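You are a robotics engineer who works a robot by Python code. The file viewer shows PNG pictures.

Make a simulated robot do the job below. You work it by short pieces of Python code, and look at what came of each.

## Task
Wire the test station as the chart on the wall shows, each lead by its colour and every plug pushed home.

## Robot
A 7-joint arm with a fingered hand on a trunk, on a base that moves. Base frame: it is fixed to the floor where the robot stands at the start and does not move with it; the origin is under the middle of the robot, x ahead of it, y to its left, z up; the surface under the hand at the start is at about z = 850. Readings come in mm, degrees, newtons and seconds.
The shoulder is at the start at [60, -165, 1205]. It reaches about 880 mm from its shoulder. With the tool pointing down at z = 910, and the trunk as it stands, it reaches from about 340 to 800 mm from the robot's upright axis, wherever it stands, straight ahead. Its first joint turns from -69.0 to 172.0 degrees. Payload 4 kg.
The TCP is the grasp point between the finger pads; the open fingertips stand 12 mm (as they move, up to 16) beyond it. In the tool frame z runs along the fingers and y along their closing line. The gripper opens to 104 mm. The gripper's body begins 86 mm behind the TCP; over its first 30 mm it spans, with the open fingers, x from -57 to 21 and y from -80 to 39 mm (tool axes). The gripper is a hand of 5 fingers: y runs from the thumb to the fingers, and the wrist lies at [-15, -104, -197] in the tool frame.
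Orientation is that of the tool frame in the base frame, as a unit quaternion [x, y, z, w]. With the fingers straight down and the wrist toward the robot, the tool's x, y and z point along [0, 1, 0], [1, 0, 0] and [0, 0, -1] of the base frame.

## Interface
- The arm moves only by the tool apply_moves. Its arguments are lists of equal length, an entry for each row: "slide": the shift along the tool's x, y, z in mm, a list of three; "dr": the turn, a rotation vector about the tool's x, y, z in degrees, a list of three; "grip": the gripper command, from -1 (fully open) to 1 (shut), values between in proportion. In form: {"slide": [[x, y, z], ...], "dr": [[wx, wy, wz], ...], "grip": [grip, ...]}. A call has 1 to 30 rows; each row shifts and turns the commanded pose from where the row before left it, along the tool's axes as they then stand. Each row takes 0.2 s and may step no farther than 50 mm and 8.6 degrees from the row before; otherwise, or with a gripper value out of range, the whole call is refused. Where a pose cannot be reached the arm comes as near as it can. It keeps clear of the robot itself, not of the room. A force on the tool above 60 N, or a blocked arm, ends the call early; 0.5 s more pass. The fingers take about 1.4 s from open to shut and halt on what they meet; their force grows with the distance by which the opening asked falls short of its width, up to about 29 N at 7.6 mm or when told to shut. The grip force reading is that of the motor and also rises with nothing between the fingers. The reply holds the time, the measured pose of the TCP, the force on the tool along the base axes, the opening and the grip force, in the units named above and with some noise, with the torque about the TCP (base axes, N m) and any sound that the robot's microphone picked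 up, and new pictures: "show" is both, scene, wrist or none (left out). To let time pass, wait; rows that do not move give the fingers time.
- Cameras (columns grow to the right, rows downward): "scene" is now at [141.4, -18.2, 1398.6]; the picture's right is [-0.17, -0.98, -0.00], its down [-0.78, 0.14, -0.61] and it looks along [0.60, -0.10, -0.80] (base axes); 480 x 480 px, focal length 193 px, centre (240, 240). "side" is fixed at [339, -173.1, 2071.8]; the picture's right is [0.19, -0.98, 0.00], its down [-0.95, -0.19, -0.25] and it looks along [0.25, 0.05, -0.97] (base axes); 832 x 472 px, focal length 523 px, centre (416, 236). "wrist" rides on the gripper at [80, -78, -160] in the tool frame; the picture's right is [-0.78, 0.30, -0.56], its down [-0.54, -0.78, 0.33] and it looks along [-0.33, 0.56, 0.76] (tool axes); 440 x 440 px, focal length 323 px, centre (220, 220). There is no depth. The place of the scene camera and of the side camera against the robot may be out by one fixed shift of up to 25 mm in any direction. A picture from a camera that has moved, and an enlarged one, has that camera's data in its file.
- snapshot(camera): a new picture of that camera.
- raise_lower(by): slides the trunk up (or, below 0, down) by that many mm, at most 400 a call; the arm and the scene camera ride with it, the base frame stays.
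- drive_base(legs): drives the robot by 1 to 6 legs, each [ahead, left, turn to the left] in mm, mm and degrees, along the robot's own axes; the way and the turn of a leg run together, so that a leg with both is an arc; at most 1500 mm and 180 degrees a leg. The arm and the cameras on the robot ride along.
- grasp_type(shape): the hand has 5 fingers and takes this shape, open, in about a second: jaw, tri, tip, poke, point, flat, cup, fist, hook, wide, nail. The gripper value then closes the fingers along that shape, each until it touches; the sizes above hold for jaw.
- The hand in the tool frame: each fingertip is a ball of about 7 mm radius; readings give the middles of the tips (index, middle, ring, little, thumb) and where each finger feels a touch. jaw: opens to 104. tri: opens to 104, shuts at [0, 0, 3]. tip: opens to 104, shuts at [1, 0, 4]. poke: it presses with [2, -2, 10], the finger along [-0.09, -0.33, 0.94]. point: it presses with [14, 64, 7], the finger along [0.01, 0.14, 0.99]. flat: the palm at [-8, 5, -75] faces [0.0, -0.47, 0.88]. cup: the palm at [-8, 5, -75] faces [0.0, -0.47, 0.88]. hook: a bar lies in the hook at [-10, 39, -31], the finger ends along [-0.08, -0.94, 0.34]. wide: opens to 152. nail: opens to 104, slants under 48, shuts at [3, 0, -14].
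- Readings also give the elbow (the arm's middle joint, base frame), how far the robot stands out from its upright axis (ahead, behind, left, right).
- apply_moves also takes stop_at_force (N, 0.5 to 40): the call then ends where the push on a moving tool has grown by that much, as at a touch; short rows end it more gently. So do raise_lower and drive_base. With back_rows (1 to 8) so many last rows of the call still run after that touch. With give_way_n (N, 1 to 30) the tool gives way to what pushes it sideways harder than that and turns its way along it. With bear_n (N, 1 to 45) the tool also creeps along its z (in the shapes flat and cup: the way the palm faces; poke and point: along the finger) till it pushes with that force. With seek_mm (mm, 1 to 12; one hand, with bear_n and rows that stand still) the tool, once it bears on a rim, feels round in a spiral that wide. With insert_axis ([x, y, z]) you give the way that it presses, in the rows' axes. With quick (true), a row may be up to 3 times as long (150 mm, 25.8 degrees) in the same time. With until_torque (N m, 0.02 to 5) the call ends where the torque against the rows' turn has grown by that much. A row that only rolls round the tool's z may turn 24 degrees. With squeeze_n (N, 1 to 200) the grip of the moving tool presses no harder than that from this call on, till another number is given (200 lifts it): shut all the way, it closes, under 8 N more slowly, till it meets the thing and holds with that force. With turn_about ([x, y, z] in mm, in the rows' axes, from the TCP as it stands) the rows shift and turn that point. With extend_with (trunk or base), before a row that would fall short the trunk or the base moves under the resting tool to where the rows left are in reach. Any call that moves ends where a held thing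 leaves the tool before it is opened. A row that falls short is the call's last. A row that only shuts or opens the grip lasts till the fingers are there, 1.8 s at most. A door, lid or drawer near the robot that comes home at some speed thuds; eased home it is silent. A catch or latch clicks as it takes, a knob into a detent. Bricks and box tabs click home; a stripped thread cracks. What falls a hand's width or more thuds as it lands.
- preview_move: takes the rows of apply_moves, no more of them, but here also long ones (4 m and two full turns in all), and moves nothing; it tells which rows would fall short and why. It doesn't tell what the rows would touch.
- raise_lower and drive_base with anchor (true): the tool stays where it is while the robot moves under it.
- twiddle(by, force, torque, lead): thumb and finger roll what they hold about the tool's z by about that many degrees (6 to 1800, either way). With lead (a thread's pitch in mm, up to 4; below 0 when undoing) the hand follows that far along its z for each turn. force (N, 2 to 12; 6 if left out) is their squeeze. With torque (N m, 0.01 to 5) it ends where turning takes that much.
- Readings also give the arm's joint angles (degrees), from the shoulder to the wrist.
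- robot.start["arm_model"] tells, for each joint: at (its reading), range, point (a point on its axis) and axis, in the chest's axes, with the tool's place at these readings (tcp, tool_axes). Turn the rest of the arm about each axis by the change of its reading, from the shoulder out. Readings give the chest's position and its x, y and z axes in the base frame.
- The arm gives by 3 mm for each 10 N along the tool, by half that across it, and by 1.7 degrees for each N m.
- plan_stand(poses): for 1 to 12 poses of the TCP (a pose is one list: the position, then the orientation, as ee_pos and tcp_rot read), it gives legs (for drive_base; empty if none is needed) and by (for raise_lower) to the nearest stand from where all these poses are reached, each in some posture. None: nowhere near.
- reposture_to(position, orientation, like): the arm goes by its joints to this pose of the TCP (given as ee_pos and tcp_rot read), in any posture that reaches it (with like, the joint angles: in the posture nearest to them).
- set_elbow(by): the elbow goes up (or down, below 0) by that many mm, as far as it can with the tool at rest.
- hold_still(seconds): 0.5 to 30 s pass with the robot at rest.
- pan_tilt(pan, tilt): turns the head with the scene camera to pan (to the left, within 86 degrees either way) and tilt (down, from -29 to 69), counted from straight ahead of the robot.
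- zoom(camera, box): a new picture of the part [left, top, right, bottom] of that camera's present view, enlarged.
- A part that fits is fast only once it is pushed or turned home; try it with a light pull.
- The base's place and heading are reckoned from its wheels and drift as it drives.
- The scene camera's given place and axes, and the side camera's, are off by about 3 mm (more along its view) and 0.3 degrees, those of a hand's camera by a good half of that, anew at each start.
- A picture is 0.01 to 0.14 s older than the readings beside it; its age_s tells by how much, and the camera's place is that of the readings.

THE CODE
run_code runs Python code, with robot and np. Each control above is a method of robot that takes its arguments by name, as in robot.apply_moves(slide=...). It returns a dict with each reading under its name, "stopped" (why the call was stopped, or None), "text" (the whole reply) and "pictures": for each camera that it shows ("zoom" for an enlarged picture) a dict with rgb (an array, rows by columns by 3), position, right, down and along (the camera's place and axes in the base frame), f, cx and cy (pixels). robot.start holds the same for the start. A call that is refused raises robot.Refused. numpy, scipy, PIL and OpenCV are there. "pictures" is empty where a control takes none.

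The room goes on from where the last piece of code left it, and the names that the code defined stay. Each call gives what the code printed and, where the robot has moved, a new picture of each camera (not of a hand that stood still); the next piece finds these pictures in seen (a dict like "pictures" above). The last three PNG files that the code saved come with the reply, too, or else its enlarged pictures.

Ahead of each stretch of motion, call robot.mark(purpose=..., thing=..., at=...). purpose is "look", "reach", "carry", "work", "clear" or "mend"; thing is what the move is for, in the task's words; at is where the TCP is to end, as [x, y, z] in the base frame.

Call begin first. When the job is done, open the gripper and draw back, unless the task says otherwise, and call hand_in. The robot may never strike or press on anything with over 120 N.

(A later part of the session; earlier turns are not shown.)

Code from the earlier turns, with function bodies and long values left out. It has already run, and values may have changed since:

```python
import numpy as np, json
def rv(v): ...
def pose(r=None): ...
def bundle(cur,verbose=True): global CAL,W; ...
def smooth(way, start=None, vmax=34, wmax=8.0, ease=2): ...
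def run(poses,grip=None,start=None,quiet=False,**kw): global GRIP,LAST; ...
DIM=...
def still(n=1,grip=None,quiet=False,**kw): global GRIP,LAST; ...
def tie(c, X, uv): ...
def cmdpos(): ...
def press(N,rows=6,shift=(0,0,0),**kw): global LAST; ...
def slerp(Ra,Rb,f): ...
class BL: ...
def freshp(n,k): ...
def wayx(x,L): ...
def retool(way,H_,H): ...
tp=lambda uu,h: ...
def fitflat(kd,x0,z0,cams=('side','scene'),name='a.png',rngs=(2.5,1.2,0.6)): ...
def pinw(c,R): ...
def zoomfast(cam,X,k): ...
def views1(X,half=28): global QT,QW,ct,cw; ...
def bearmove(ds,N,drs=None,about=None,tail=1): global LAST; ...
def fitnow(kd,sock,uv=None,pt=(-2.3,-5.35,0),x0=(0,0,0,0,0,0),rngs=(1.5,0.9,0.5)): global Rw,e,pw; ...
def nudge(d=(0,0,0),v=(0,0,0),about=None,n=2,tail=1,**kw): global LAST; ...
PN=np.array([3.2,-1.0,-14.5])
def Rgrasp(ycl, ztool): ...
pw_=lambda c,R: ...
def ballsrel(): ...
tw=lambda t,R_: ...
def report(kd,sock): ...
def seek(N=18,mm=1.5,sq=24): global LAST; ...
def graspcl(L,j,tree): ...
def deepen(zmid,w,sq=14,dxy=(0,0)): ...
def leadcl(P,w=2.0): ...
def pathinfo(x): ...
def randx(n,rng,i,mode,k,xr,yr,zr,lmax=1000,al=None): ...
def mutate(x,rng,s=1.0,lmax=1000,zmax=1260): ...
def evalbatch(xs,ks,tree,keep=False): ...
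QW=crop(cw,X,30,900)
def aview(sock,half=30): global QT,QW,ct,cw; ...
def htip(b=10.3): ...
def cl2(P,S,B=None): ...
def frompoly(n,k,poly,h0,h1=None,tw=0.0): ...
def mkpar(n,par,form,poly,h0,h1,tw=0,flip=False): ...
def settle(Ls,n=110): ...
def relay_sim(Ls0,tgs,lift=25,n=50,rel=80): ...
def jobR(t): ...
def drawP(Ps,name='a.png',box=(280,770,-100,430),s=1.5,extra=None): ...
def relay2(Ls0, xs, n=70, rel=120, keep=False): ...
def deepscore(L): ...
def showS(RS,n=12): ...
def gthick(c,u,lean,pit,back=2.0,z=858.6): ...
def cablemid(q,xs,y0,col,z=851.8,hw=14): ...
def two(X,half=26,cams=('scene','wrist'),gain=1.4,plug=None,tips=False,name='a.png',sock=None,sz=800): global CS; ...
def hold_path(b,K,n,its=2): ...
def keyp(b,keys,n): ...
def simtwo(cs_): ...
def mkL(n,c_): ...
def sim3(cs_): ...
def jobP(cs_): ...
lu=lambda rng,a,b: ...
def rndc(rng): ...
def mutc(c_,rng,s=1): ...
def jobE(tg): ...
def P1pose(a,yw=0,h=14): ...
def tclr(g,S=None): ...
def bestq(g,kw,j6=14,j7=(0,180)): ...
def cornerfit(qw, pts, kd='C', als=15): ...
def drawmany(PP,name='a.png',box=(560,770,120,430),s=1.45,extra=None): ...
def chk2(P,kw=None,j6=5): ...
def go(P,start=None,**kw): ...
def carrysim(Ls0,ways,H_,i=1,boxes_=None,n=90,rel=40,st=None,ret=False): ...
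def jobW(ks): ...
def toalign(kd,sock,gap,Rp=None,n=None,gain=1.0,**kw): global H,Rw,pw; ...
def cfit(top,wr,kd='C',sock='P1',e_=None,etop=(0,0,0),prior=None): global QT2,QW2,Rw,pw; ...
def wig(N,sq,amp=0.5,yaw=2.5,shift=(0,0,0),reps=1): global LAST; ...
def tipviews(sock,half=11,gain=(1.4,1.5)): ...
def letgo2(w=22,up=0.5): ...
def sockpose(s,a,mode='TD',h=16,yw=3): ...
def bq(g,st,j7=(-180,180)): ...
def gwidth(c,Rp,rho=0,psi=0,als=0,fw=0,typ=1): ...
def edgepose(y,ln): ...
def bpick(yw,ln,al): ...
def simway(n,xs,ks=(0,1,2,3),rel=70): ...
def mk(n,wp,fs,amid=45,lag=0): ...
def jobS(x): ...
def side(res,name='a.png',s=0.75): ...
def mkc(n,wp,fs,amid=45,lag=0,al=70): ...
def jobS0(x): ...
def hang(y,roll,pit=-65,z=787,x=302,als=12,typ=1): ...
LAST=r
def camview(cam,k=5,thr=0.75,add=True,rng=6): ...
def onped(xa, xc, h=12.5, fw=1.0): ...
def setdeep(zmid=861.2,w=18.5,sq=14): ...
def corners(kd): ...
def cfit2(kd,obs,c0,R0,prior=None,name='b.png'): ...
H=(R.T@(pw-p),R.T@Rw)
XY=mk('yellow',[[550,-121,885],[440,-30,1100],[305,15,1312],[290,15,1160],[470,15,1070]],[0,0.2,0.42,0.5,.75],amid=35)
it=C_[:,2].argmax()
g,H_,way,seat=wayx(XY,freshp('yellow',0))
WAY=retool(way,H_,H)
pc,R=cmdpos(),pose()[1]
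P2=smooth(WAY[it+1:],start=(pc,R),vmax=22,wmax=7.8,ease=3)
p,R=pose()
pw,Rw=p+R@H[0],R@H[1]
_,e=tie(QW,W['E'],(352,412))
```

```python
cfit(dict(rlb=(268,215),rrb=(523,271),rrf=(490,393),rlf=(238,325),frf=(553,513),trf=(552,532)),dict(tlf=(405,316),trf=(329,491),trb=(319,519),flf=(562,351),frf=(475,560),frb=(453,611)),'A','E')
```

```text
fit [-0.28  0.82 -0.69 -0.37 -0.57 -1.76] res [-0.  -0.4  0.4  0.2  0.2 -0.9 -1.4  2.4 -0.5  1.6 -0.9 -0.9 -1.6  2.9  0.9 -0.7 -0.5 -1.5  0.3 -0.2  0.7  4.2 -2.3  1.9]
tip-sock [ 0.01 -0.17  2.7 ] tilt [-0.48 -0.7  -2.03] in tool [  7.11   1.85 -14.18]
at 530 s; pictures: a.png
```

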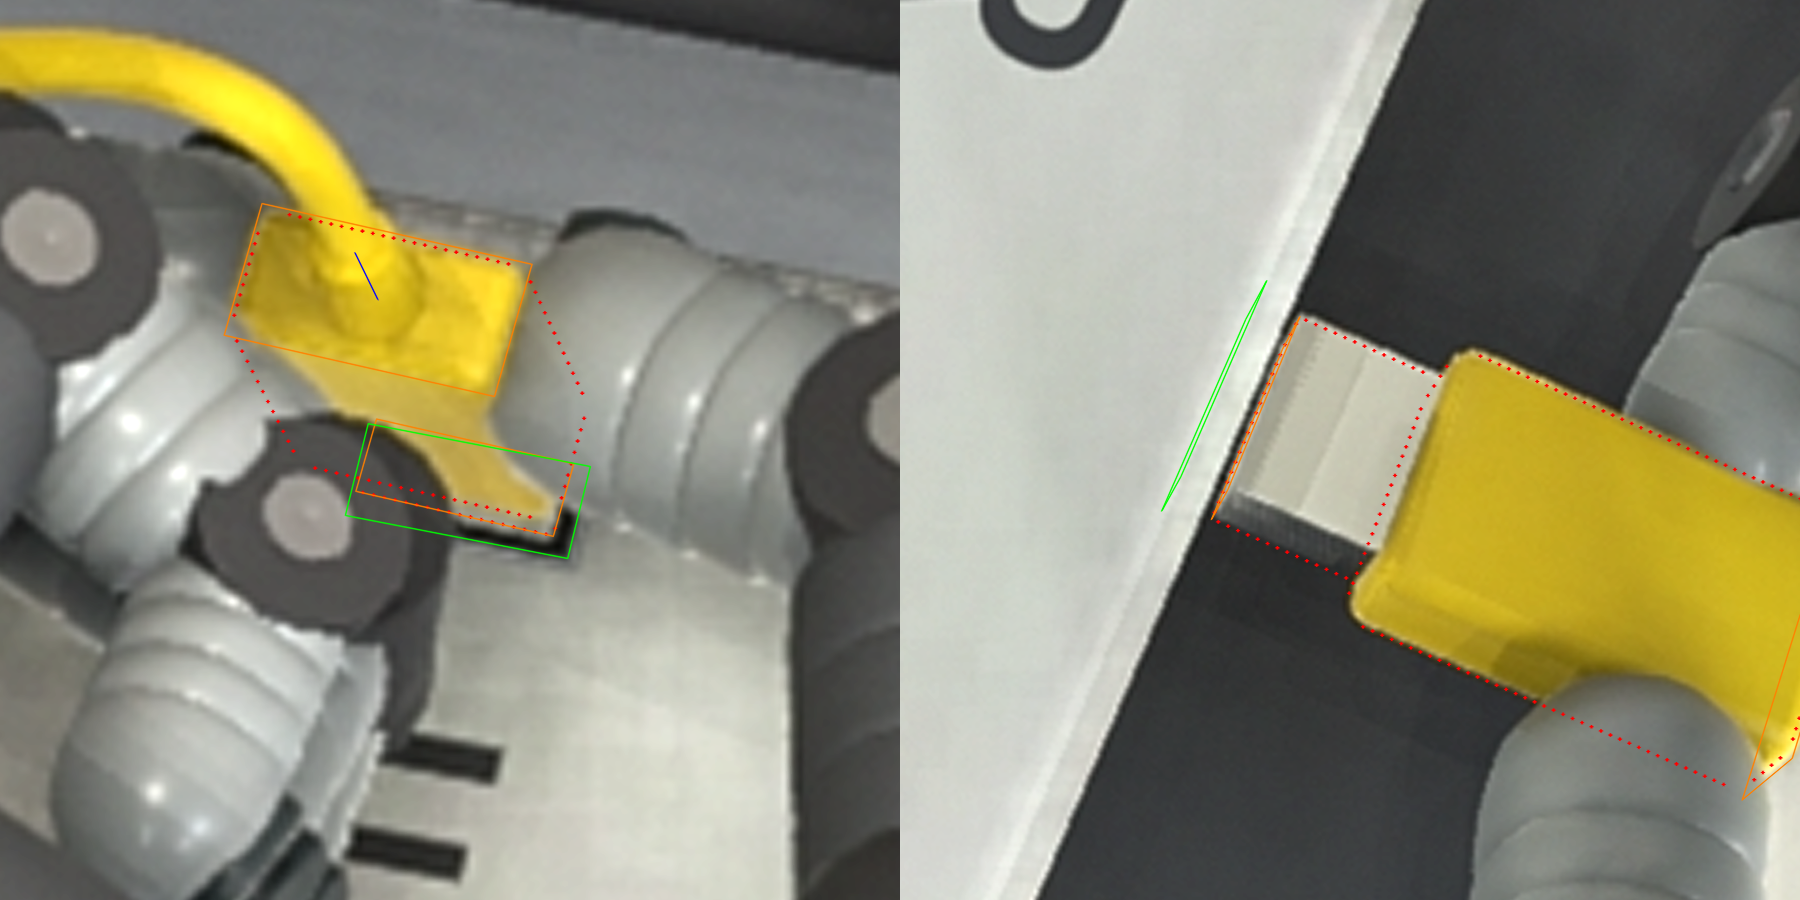

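```python
def tipz(kd,sock):
    p,R=pose(); c,R_=p+R@H[0],R@H[1]; d=DIM[kd]; return (c+R_[:,0]*(d['L']/2+d['l'])-W[sock]).round(2)
def enter(kd,sock,dxy=(0,0),v=(0,0,0),down=None,N=6,rows=5):
    global H
    p,R=pose(); H=(R.T@(pw-p),R.T@Rw); d=DIM[kd]; tip=pw+Rw[:,0]*(d['L']/2+d['l']); gap=tip[2]-W[sock][2]; down=gap+2.5 if down is None else down
    pc=cmdpos(); Rn=rv(np.radians(v))@R; sh=(tip-p)-rv(np.radians(v))@(tip-p)+np.r_[dxy,0]
    r=run([(pc+sh*min(1,2*f)-[0,0,down*f],slerp(R,Rn,min(1,2*f))) for f in (.25,.5,.75,1)],start=(pc,R),stop_at_force=3.0); print('tip',tipz(kd,sock))
    if N: r=press(N,rows=rows); print('tip',tipz(kd,sock))
    return r
r=enter('A','E',v=(0.3,0.5,1.3)); aview('E',26)
```

```text
t 530.8 p [673.1, 68.2, 918.2] F [-0.3, -0.5, 2.4] T [0.0, 0.08, 0.03] w 10.9 ff 14.2 q [57, 51, -68, 72, -134, 1, 126] el [226, -218, 1052]
   > touch: [[2.9, 7.0, -14.0], -, -, -, [2.1, -8.2, -14.1]]
   > joints allow a turn about the tool's z of: [360.0, -40.0]
   tips [2.5, 12.0, -14.1] [2.1, -13.1, -15.4]
   err [-0.47 -0.73  0.42] [ 0.06 -0.25  0.12]
tip [-0.24  0.6  -1.62]
t 532.2 p [673.8, 70.2, 915.7] F [0.4, 0.1, 5.9] T [0.0, 0.09, -0.02] w 10.9 ff 13.4 q [57, 51, -69, 71, -134, 1, 126] el [225, -215, 1052]
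   > mean force: [-0.03, 0.1, 3.66]
   > touch: [[3.0, 7.6, -14.1], -, -, -, [1.9, -8.2, -15.0]]
   > joints allow a turn about the tool's z of: [360.0, -40.0]
   tips [2.5, 12.0, -14.1] [0.8, -13.4, -14.1]
tip [ 0.46  2.6  -4.12]
at 532 s; pictures: scene, wrist, side, a.png
```

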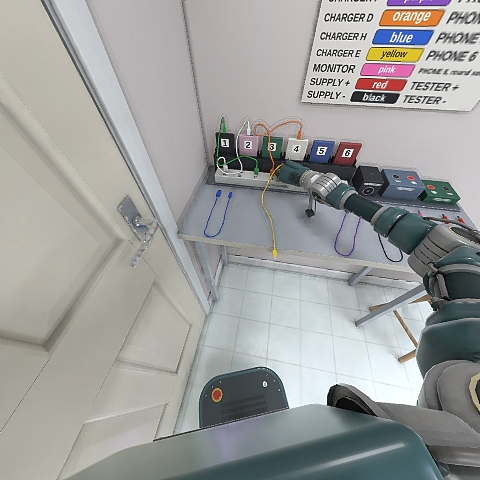

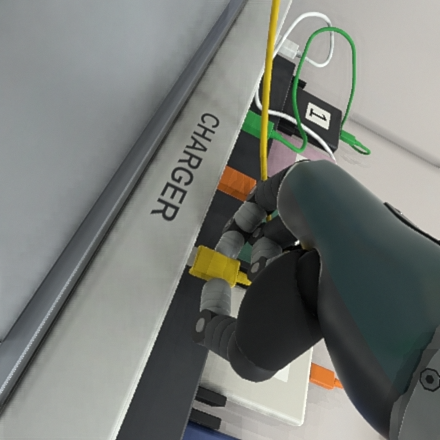

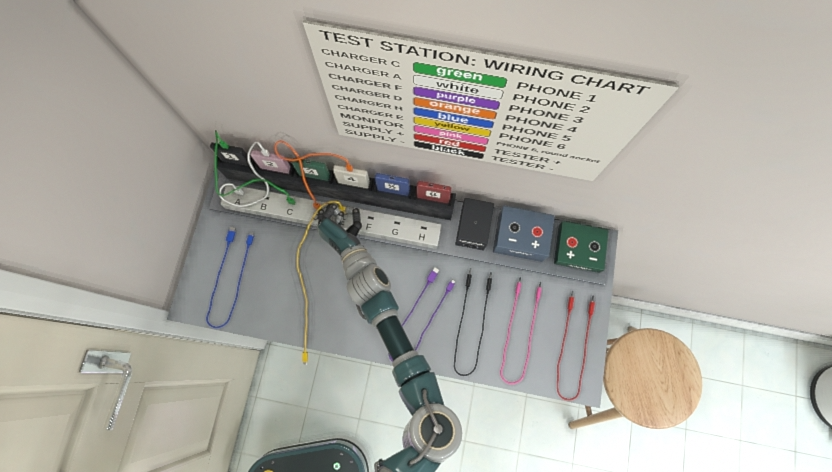

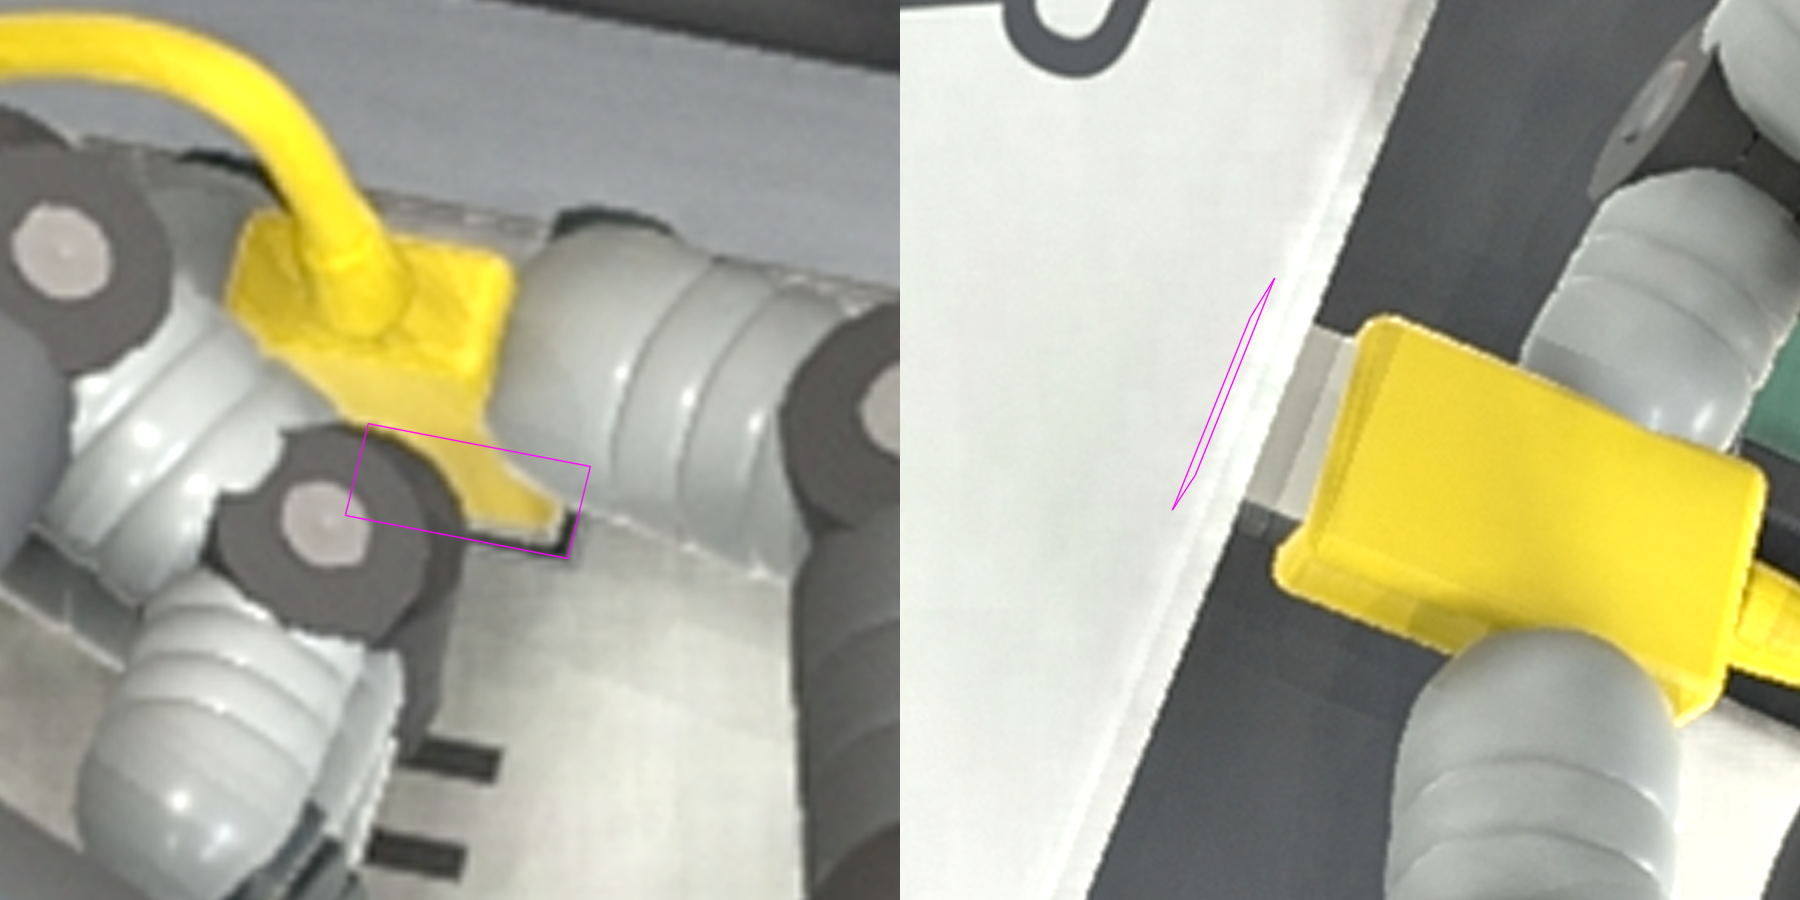

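```python
cfit(dict(rlb=(252,216),rrb=(511,258),rrf=(484,388),rlf=(229,310),frf=(555,529)),dict(flf=(485,319),frf=(409,535),frb=(378,579),rlf=(860,467),rrf=(830,685)),'A','E')
```

```text
fit [ 1.07  1.13 -4.87 -2.82  2.09 -0.12] res [ 2.  -1.2 -0.   2.6 -2.5 -1.7 -1.9  6.3 -0.2 -0.2 -1.3 -2.9  1.3  0.4 -0.6  0.6  3.4  0.2 -3.8  3.1]
tip-sock [ 0.27 -0.12 -2.13] tilt [-3.33  1.33 -2.12] in tool [  5.08   0.37 -14.19]
at 532 s; pictures: a.png
```

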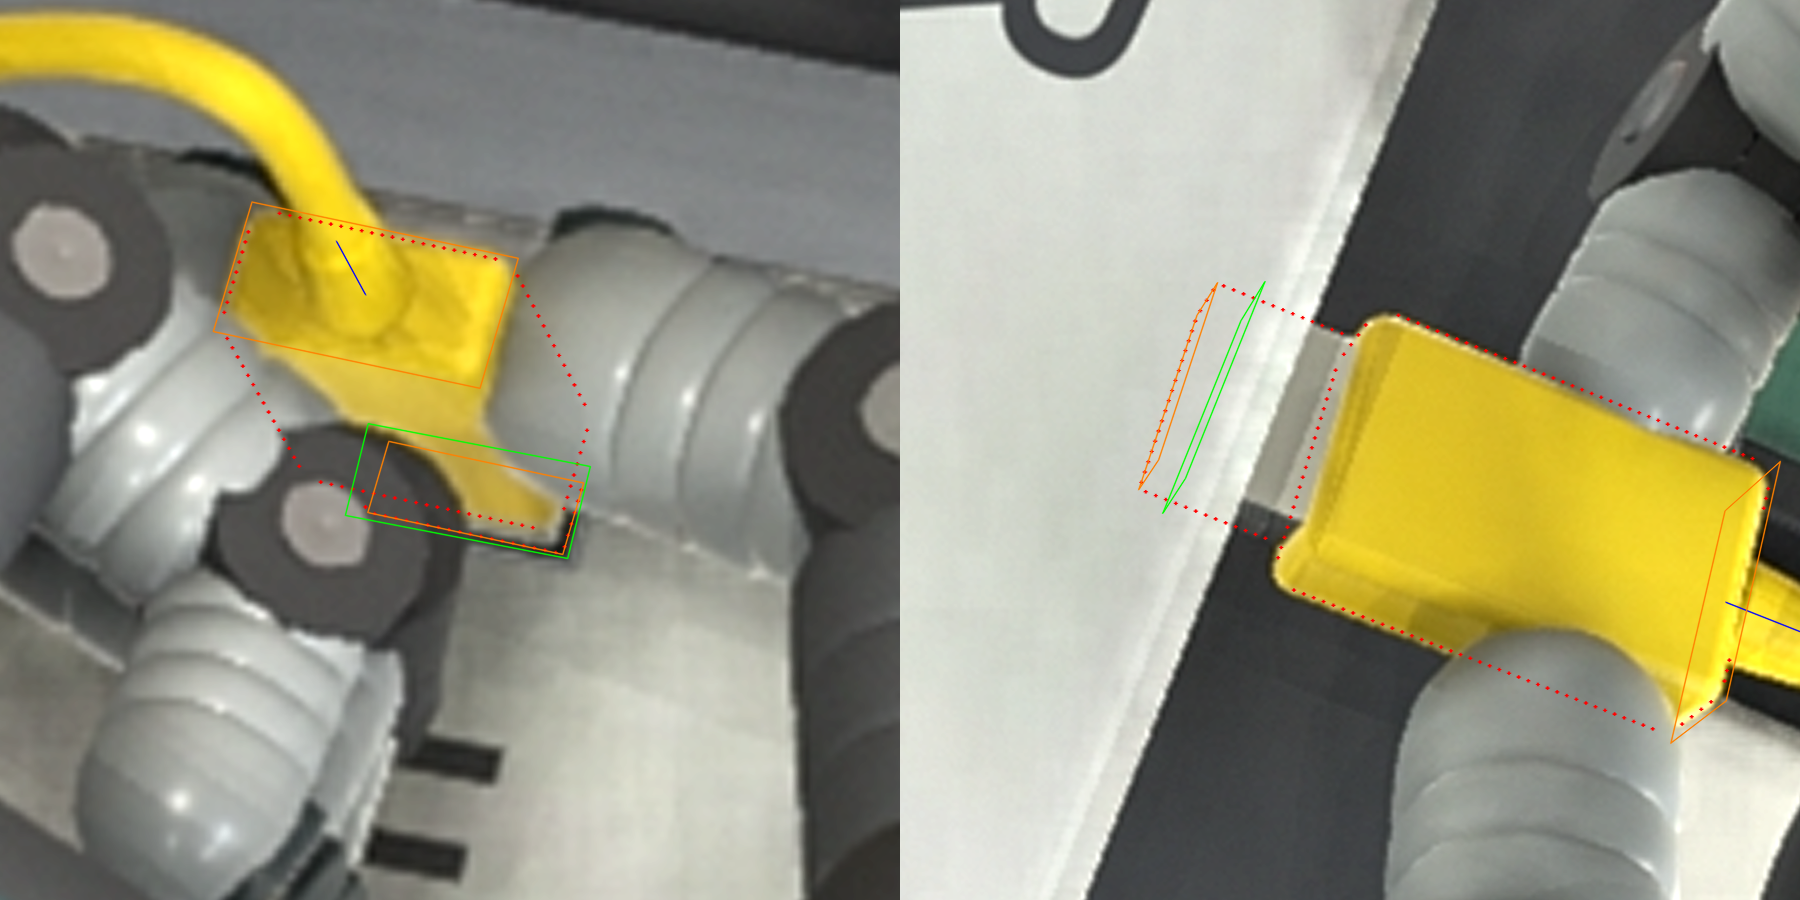

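```python
r=press(10,rows=7,shift=(-0.5,-1.8,0),squeeze_n=16); print(tipz('A','E')); aview('E',26)
```

```text
t 533.9 p [672.6, 69.6, 913.7] F [0.6, 1.3, 9.1] T [0.02, 0.18, -0.01] w 10.8 ff 15.8 q [57, 51, -69, 71, -133, 0, 126] el [227, -214, 1050]
   > mean force: [-0.05, 1.76, 7.71]
   > touch: [[3.3, 7.8, -14.6], -, -, -, [1.2, -6.4, -16.4]]
   > joints allow a turn about the tool's z of: [360.0, -40.0]
   tips [2.5, 12.0, -14.1] [0.6, -11.9, -16.1]
[-0.64  2.12 -6.18]
at 534 s; pictures: scene, wrist, side, a.png
```

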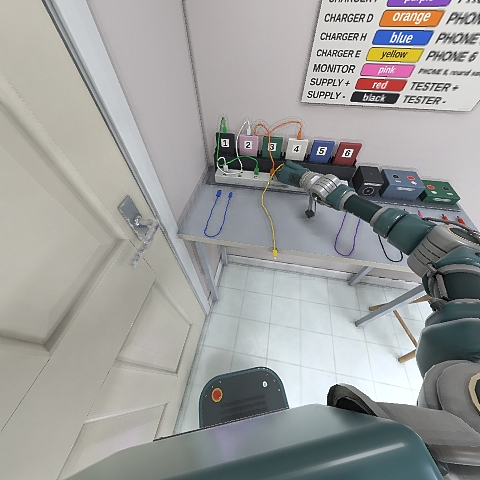

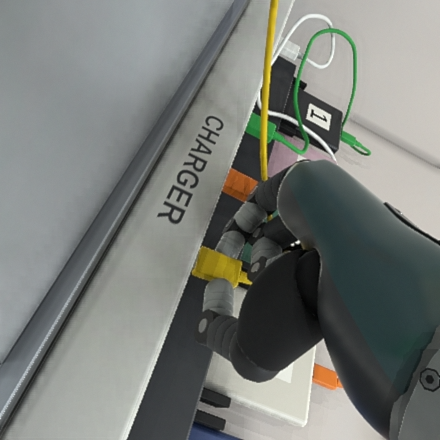

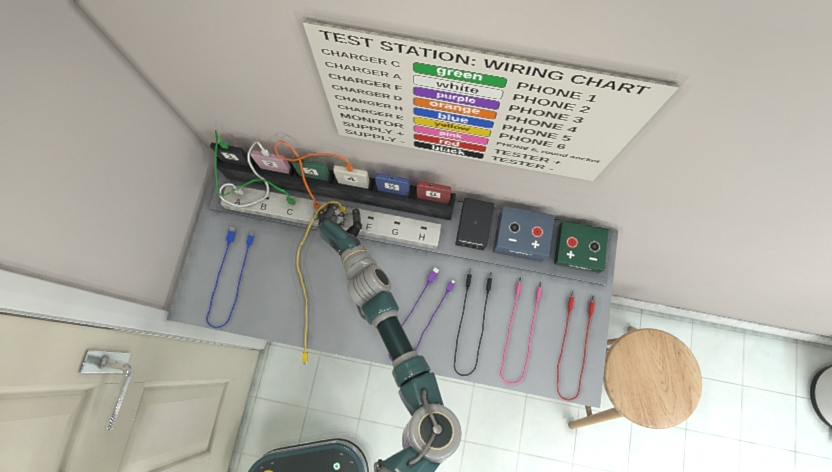

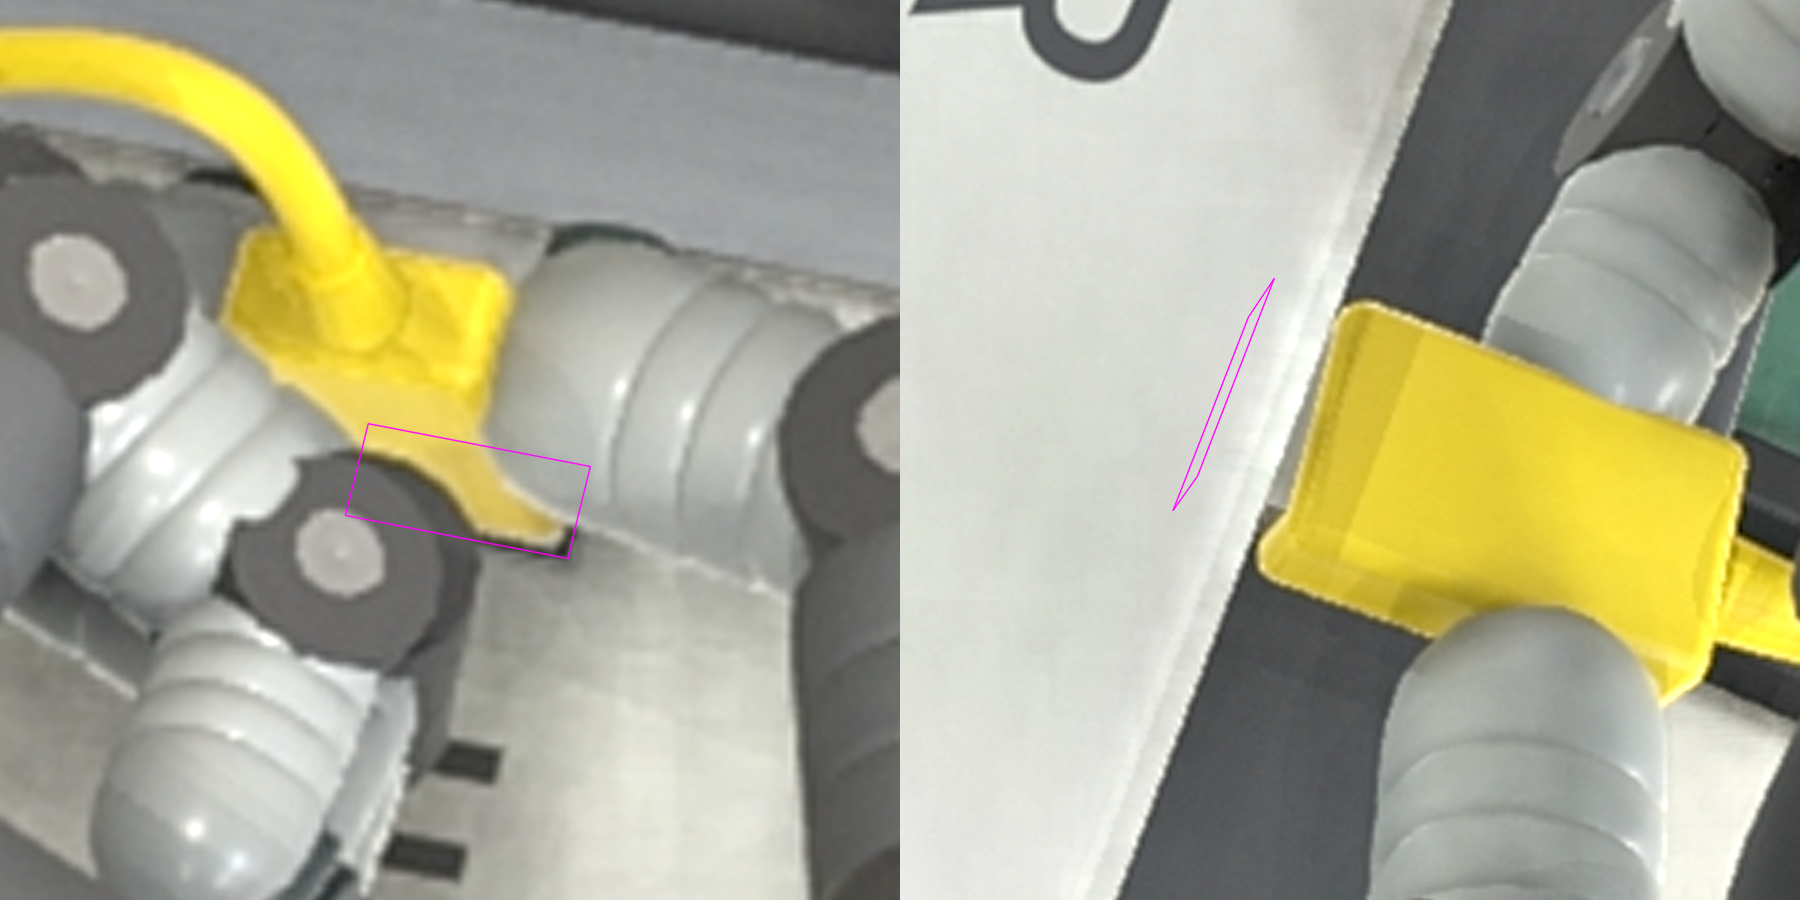

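```python
r=press(17,rows=8,shift=(0,-1.5,-1),squeeze_n=20); print(tipz('A','E')); aview('E',26)
```

```text
t 535.6 p [673.1, 68.8, 907.5] F [0.1, 3.7, 13.8] T [0.1, 0.23, -0.05] w 9.8 ff 20.3 q [56, 51, -69, 70, -133, -2, 125] el [226, -208, 1047]
   > mean force: [0.53, 3.59, 13.85]
   > touch: [[5.8, 9.0, -13.9], -, -, -, [-0.2, -5.4, -15.8]]
   > joints allow a turn about the tool's z of: [360.0, -40.0]
   tips [5.7, 12.1, -13.7] [-0.9, -11.1, -16.7]
[ -0.09   1.53 -12.39]
at 536 s; pictures: scene, wrist, side, a.png
```

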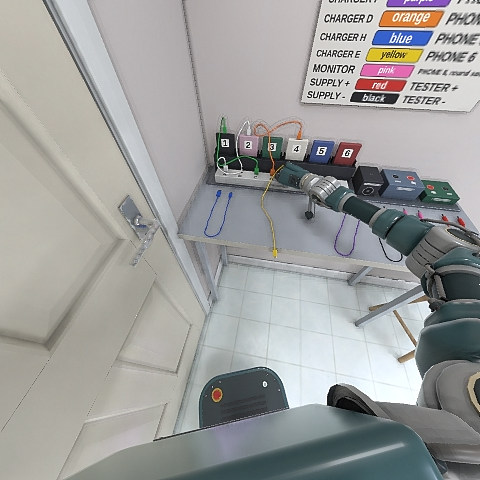

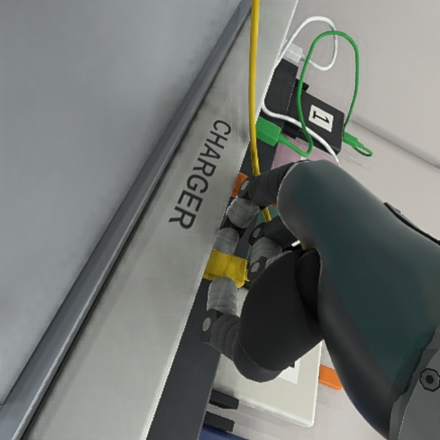

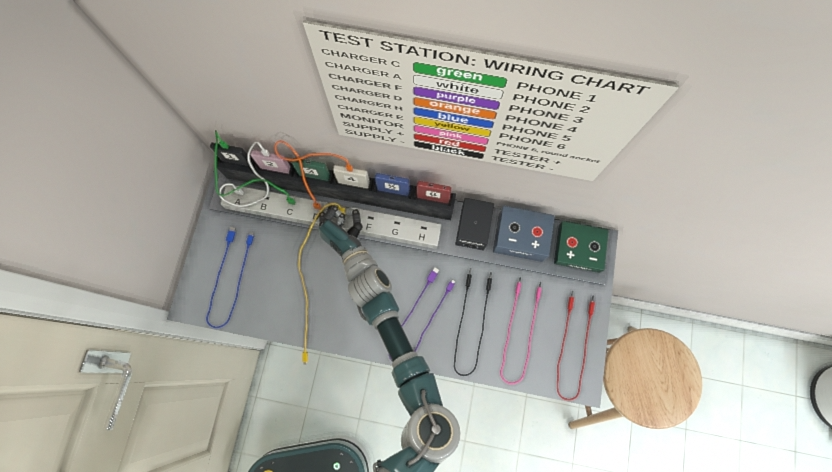

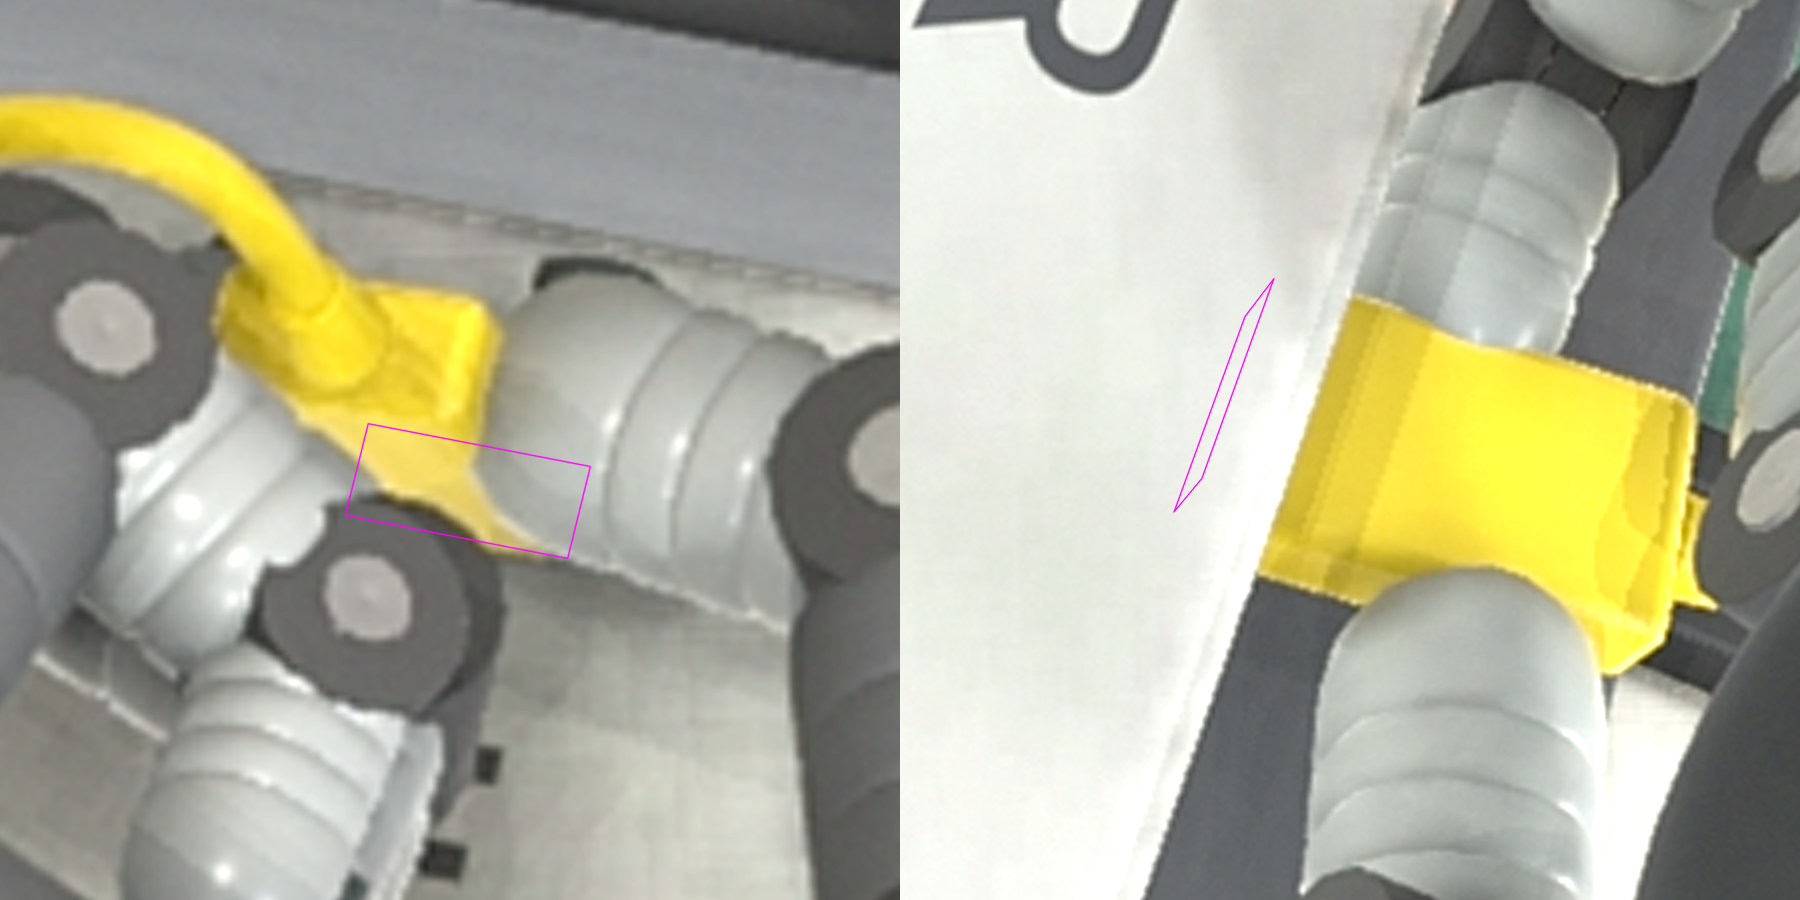

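```python
cfit(dict(rlb=(238,270),rrb=(483,301),rrf=(450,422),rlf=(216,335),frf=(543,560)),dict(rlf=(789,400),rrf=(762,630),rrb=(712,673)),'A','E',prior=[2,2,6,5,3,2]); print(LAST['text'])
```

```text
fit [-0.68  1.27 -4.78 -1.9  -0.88 -1.41] res [ 1.  -8.3  2.1  0.3  0.7 -1.1 -4.1  8.7  0.7 -0.   3.  -0.1  0.2 -1.2 -0.3 -1.4 -0.3  0.6 -0.8 -0.4 -0.3 -0.7]
tip-sock [-0.11  0.43 -6.86] tilt [-5.2   0.46 -3.58] in tool [  1.74   3.09 -15.06]
clock: 535.6
ee_pos: [673.1, 68.8, 907.5]
tcp_rot: [0.005, 0.793, 0.009, 0.61]
ft_force: [0.1, 3.7, 13.8]
mean force: [0.53, 3.59, 13.85]
ft_torque: [0.1, 0.23, -0.05]
gripper_width: 9.8
finger_force: 20.3
shape: nail
fingertips: [[5.7, 12.1, -13.7], [-7.8, -2.2, -58.7], [-25.5, -3.8, -65.6], [-36.4, -4.3, -69.8], [-0.9, -11.1, -16.7]]
touch: [[5.8, 9.0, -13.9], -, -, -, [-0.2, -5.4, -15.8]]
joint angles: [56.3, 50.6, -68.9, 69.8, -133.0, -1.5, 125.1]
elbow: [225.6, -208.5, 1047.2]
joints allow a turn about the tool's z of: [360.0, -40.0]
trunk travel left (down, up): [-663.0, 247.0]
robot x, y, heading: [-158.1, 88.3, 20.5]
stands out: [777.0, 240.0, 240.0, 490.0]
chest position: [-155.6, 86.1, 1170.2]
chest axes: [[0.9367, 0.35, -0.0007], [-0.35, 0.9367, 0.0019], [0.0013, -0.0015, 1.0]]
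head pan, tilt: [-10.0, 52.6]
at 536 s; pictures: a.png
```

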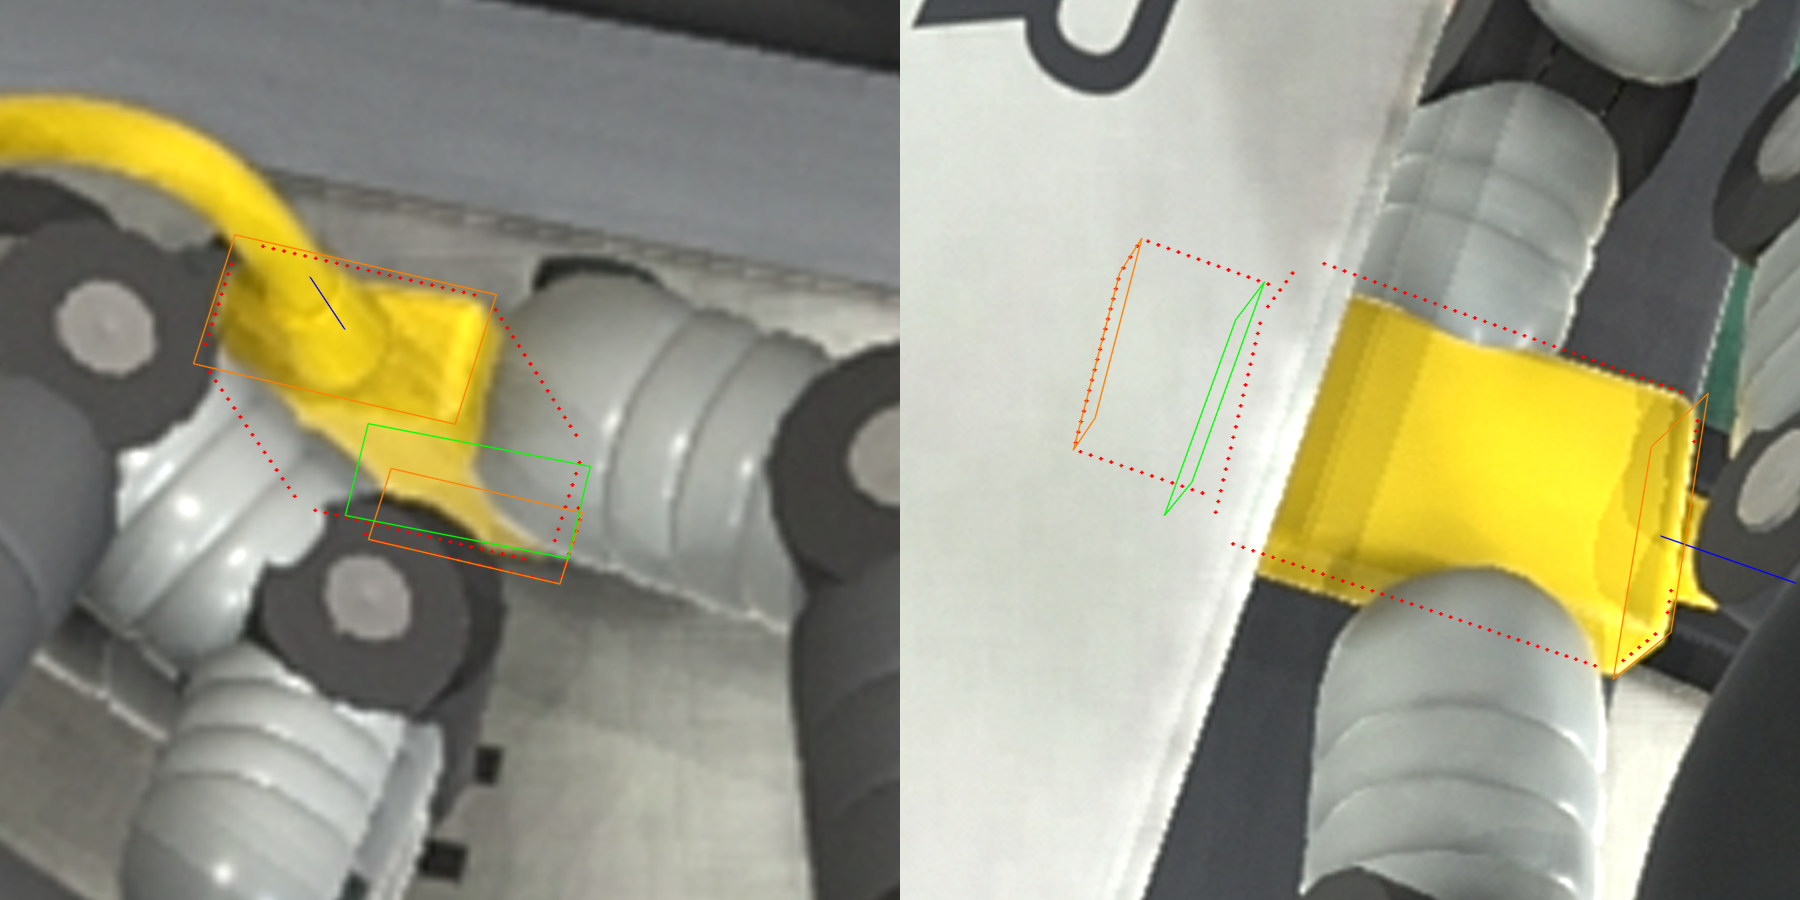

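```python
def regrip(up,v=(0,0,0),dxy=(0,0),w=19,sq=12):
    letgo2(w); p,R=pose(); pc=cmdpos(); Rn=rv(np.radians(v))@R; d=np.r_[dxy,up]+R@PN-Rn@PN
    run([(pc+d*f,slerp(R,Rn,f)) for f in (.4,.8,1,1)],start=(pc,R)); print('balls',pose()[0]+pose()[1]@PN)
    return still(1,grip=1,squeeze_n=sq)
p,R=pose(); print(p+R@PN,p+R@[80,-78,-160])
regrip(6.0,v=(4,4,0),dxy=(0,0.5)); aview('E',26)
```

```text
[658.27  67.74 908.11] [498.17  -8.98 869.63]
unloaded [-1.2, 1.0, 3.9]
t 538.4 p [672.6, 68.3, 907.4] F [0.6, 0.4, 0.3] T [-0.02, 0.01, 0.02] w 19.6 ff 0.0 q [56, 51, -68, 71, -133, 0, 124] el [225, -212, 1048]
   > mean force: [0.05, -0.17, 0.53]
   > joints allow a turn about the tool's z of: [360.0, -40.0]
   tips [3.6, 17.2, -13.7] [2.9, -18.6, -15.0]
t 540.1 p [673.5, 68.7, 909.3] F [-1.6, 0.7, 0.5] T [0.03, 0.0, -0.01] w 19.9 ff 0.1 q [63, 52, -78, 70, -128, -2, 130] el [235, -213, 1068]
   > joints allow a turn about the tool's z of: [360.0, -40.0]
   tips [3.6, 17.2, -13.7] [3.7, -16.8, -15.1]
   err [ 0.62 -0.14 -1.27] [-0.21  0.19  0.18]
balls [658.76  67.57 911.  ]
t 541.5 p [673.3, 69.0, 910.0] F [-0.1, -0.2, 0.4] T [-0.02, -0.02, 0.01] w 11.0 ff 12.6 q [62, 52, -78, 70, -128, -2, 130] el [235, -213, 1068]
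   > mean force: [-0.01, 0.58, -0.06]
   > touch: [[3.8, 8.5, -15.0], -, -, -, [2.6, -8.4, -14.5]]
   > joints allow a turn about the tool's z of: [360.0, -40.0]
   tips [3.8, 12.4, -15.3] [2.5, -12.1, -14.9]
at 541 s; pictures: scene, wrist, side, a.png
```

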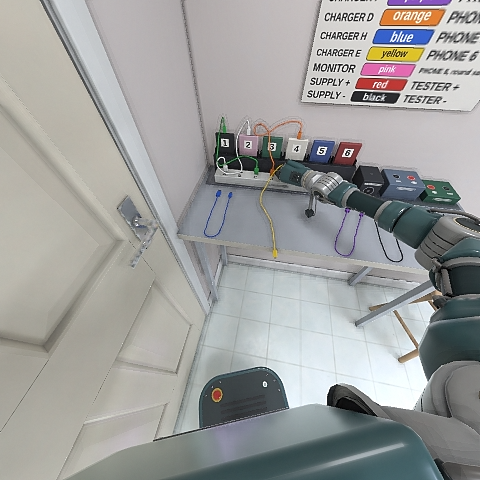

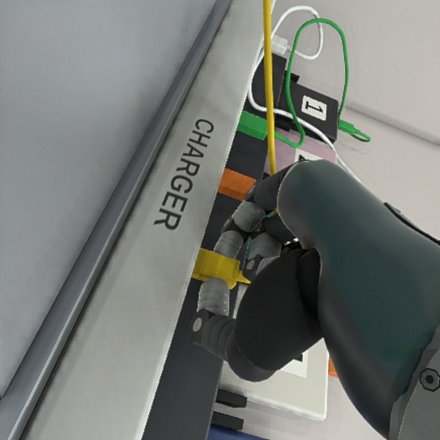

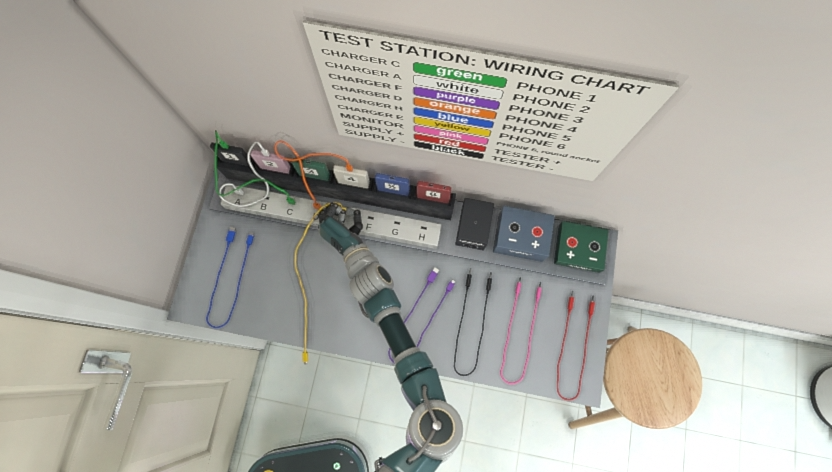

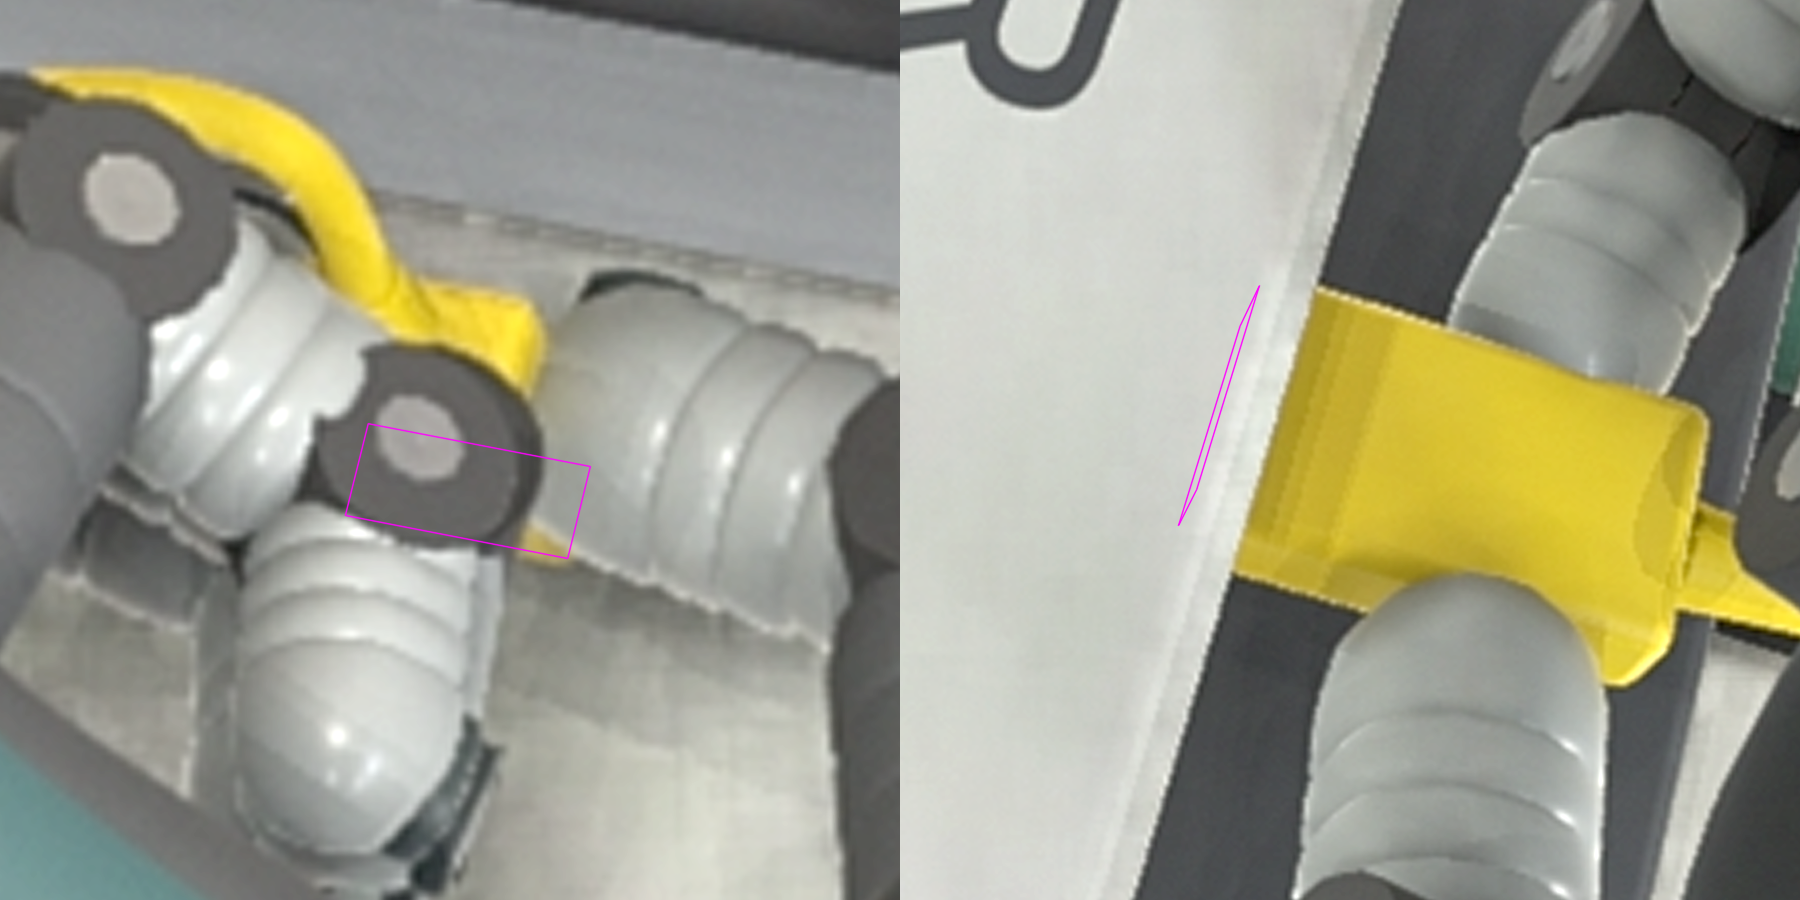

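```python
r=press(18,rows=8,shift=(0,-0.8,-2.5),squeeze_n=22); aview('E',26)
```

```text
t 543.4 p [671.9, 68.6, 902.8] F [0.2, -2.8, 16.7] T [0.02, 0.24, 0.01] w 10.2 ff 22.1 q [62, 51, -79, 68, -127, -4, 130] el [236, -214, 1066]
   > mean force: [0.34, -0.88, 14.42]
   > touch: [[3.3, 7.1, -14.0], -, -, -, [-1.6, -6.8, -17.5]]
   > joints allow a turn about the tool's z of: [360.0, -40.0]
   tips [3.0, 12.1, -14.5] [-1.8, -11.7, -17.4]
at 543 s; pictures: scene, wrist, side, a.png
```

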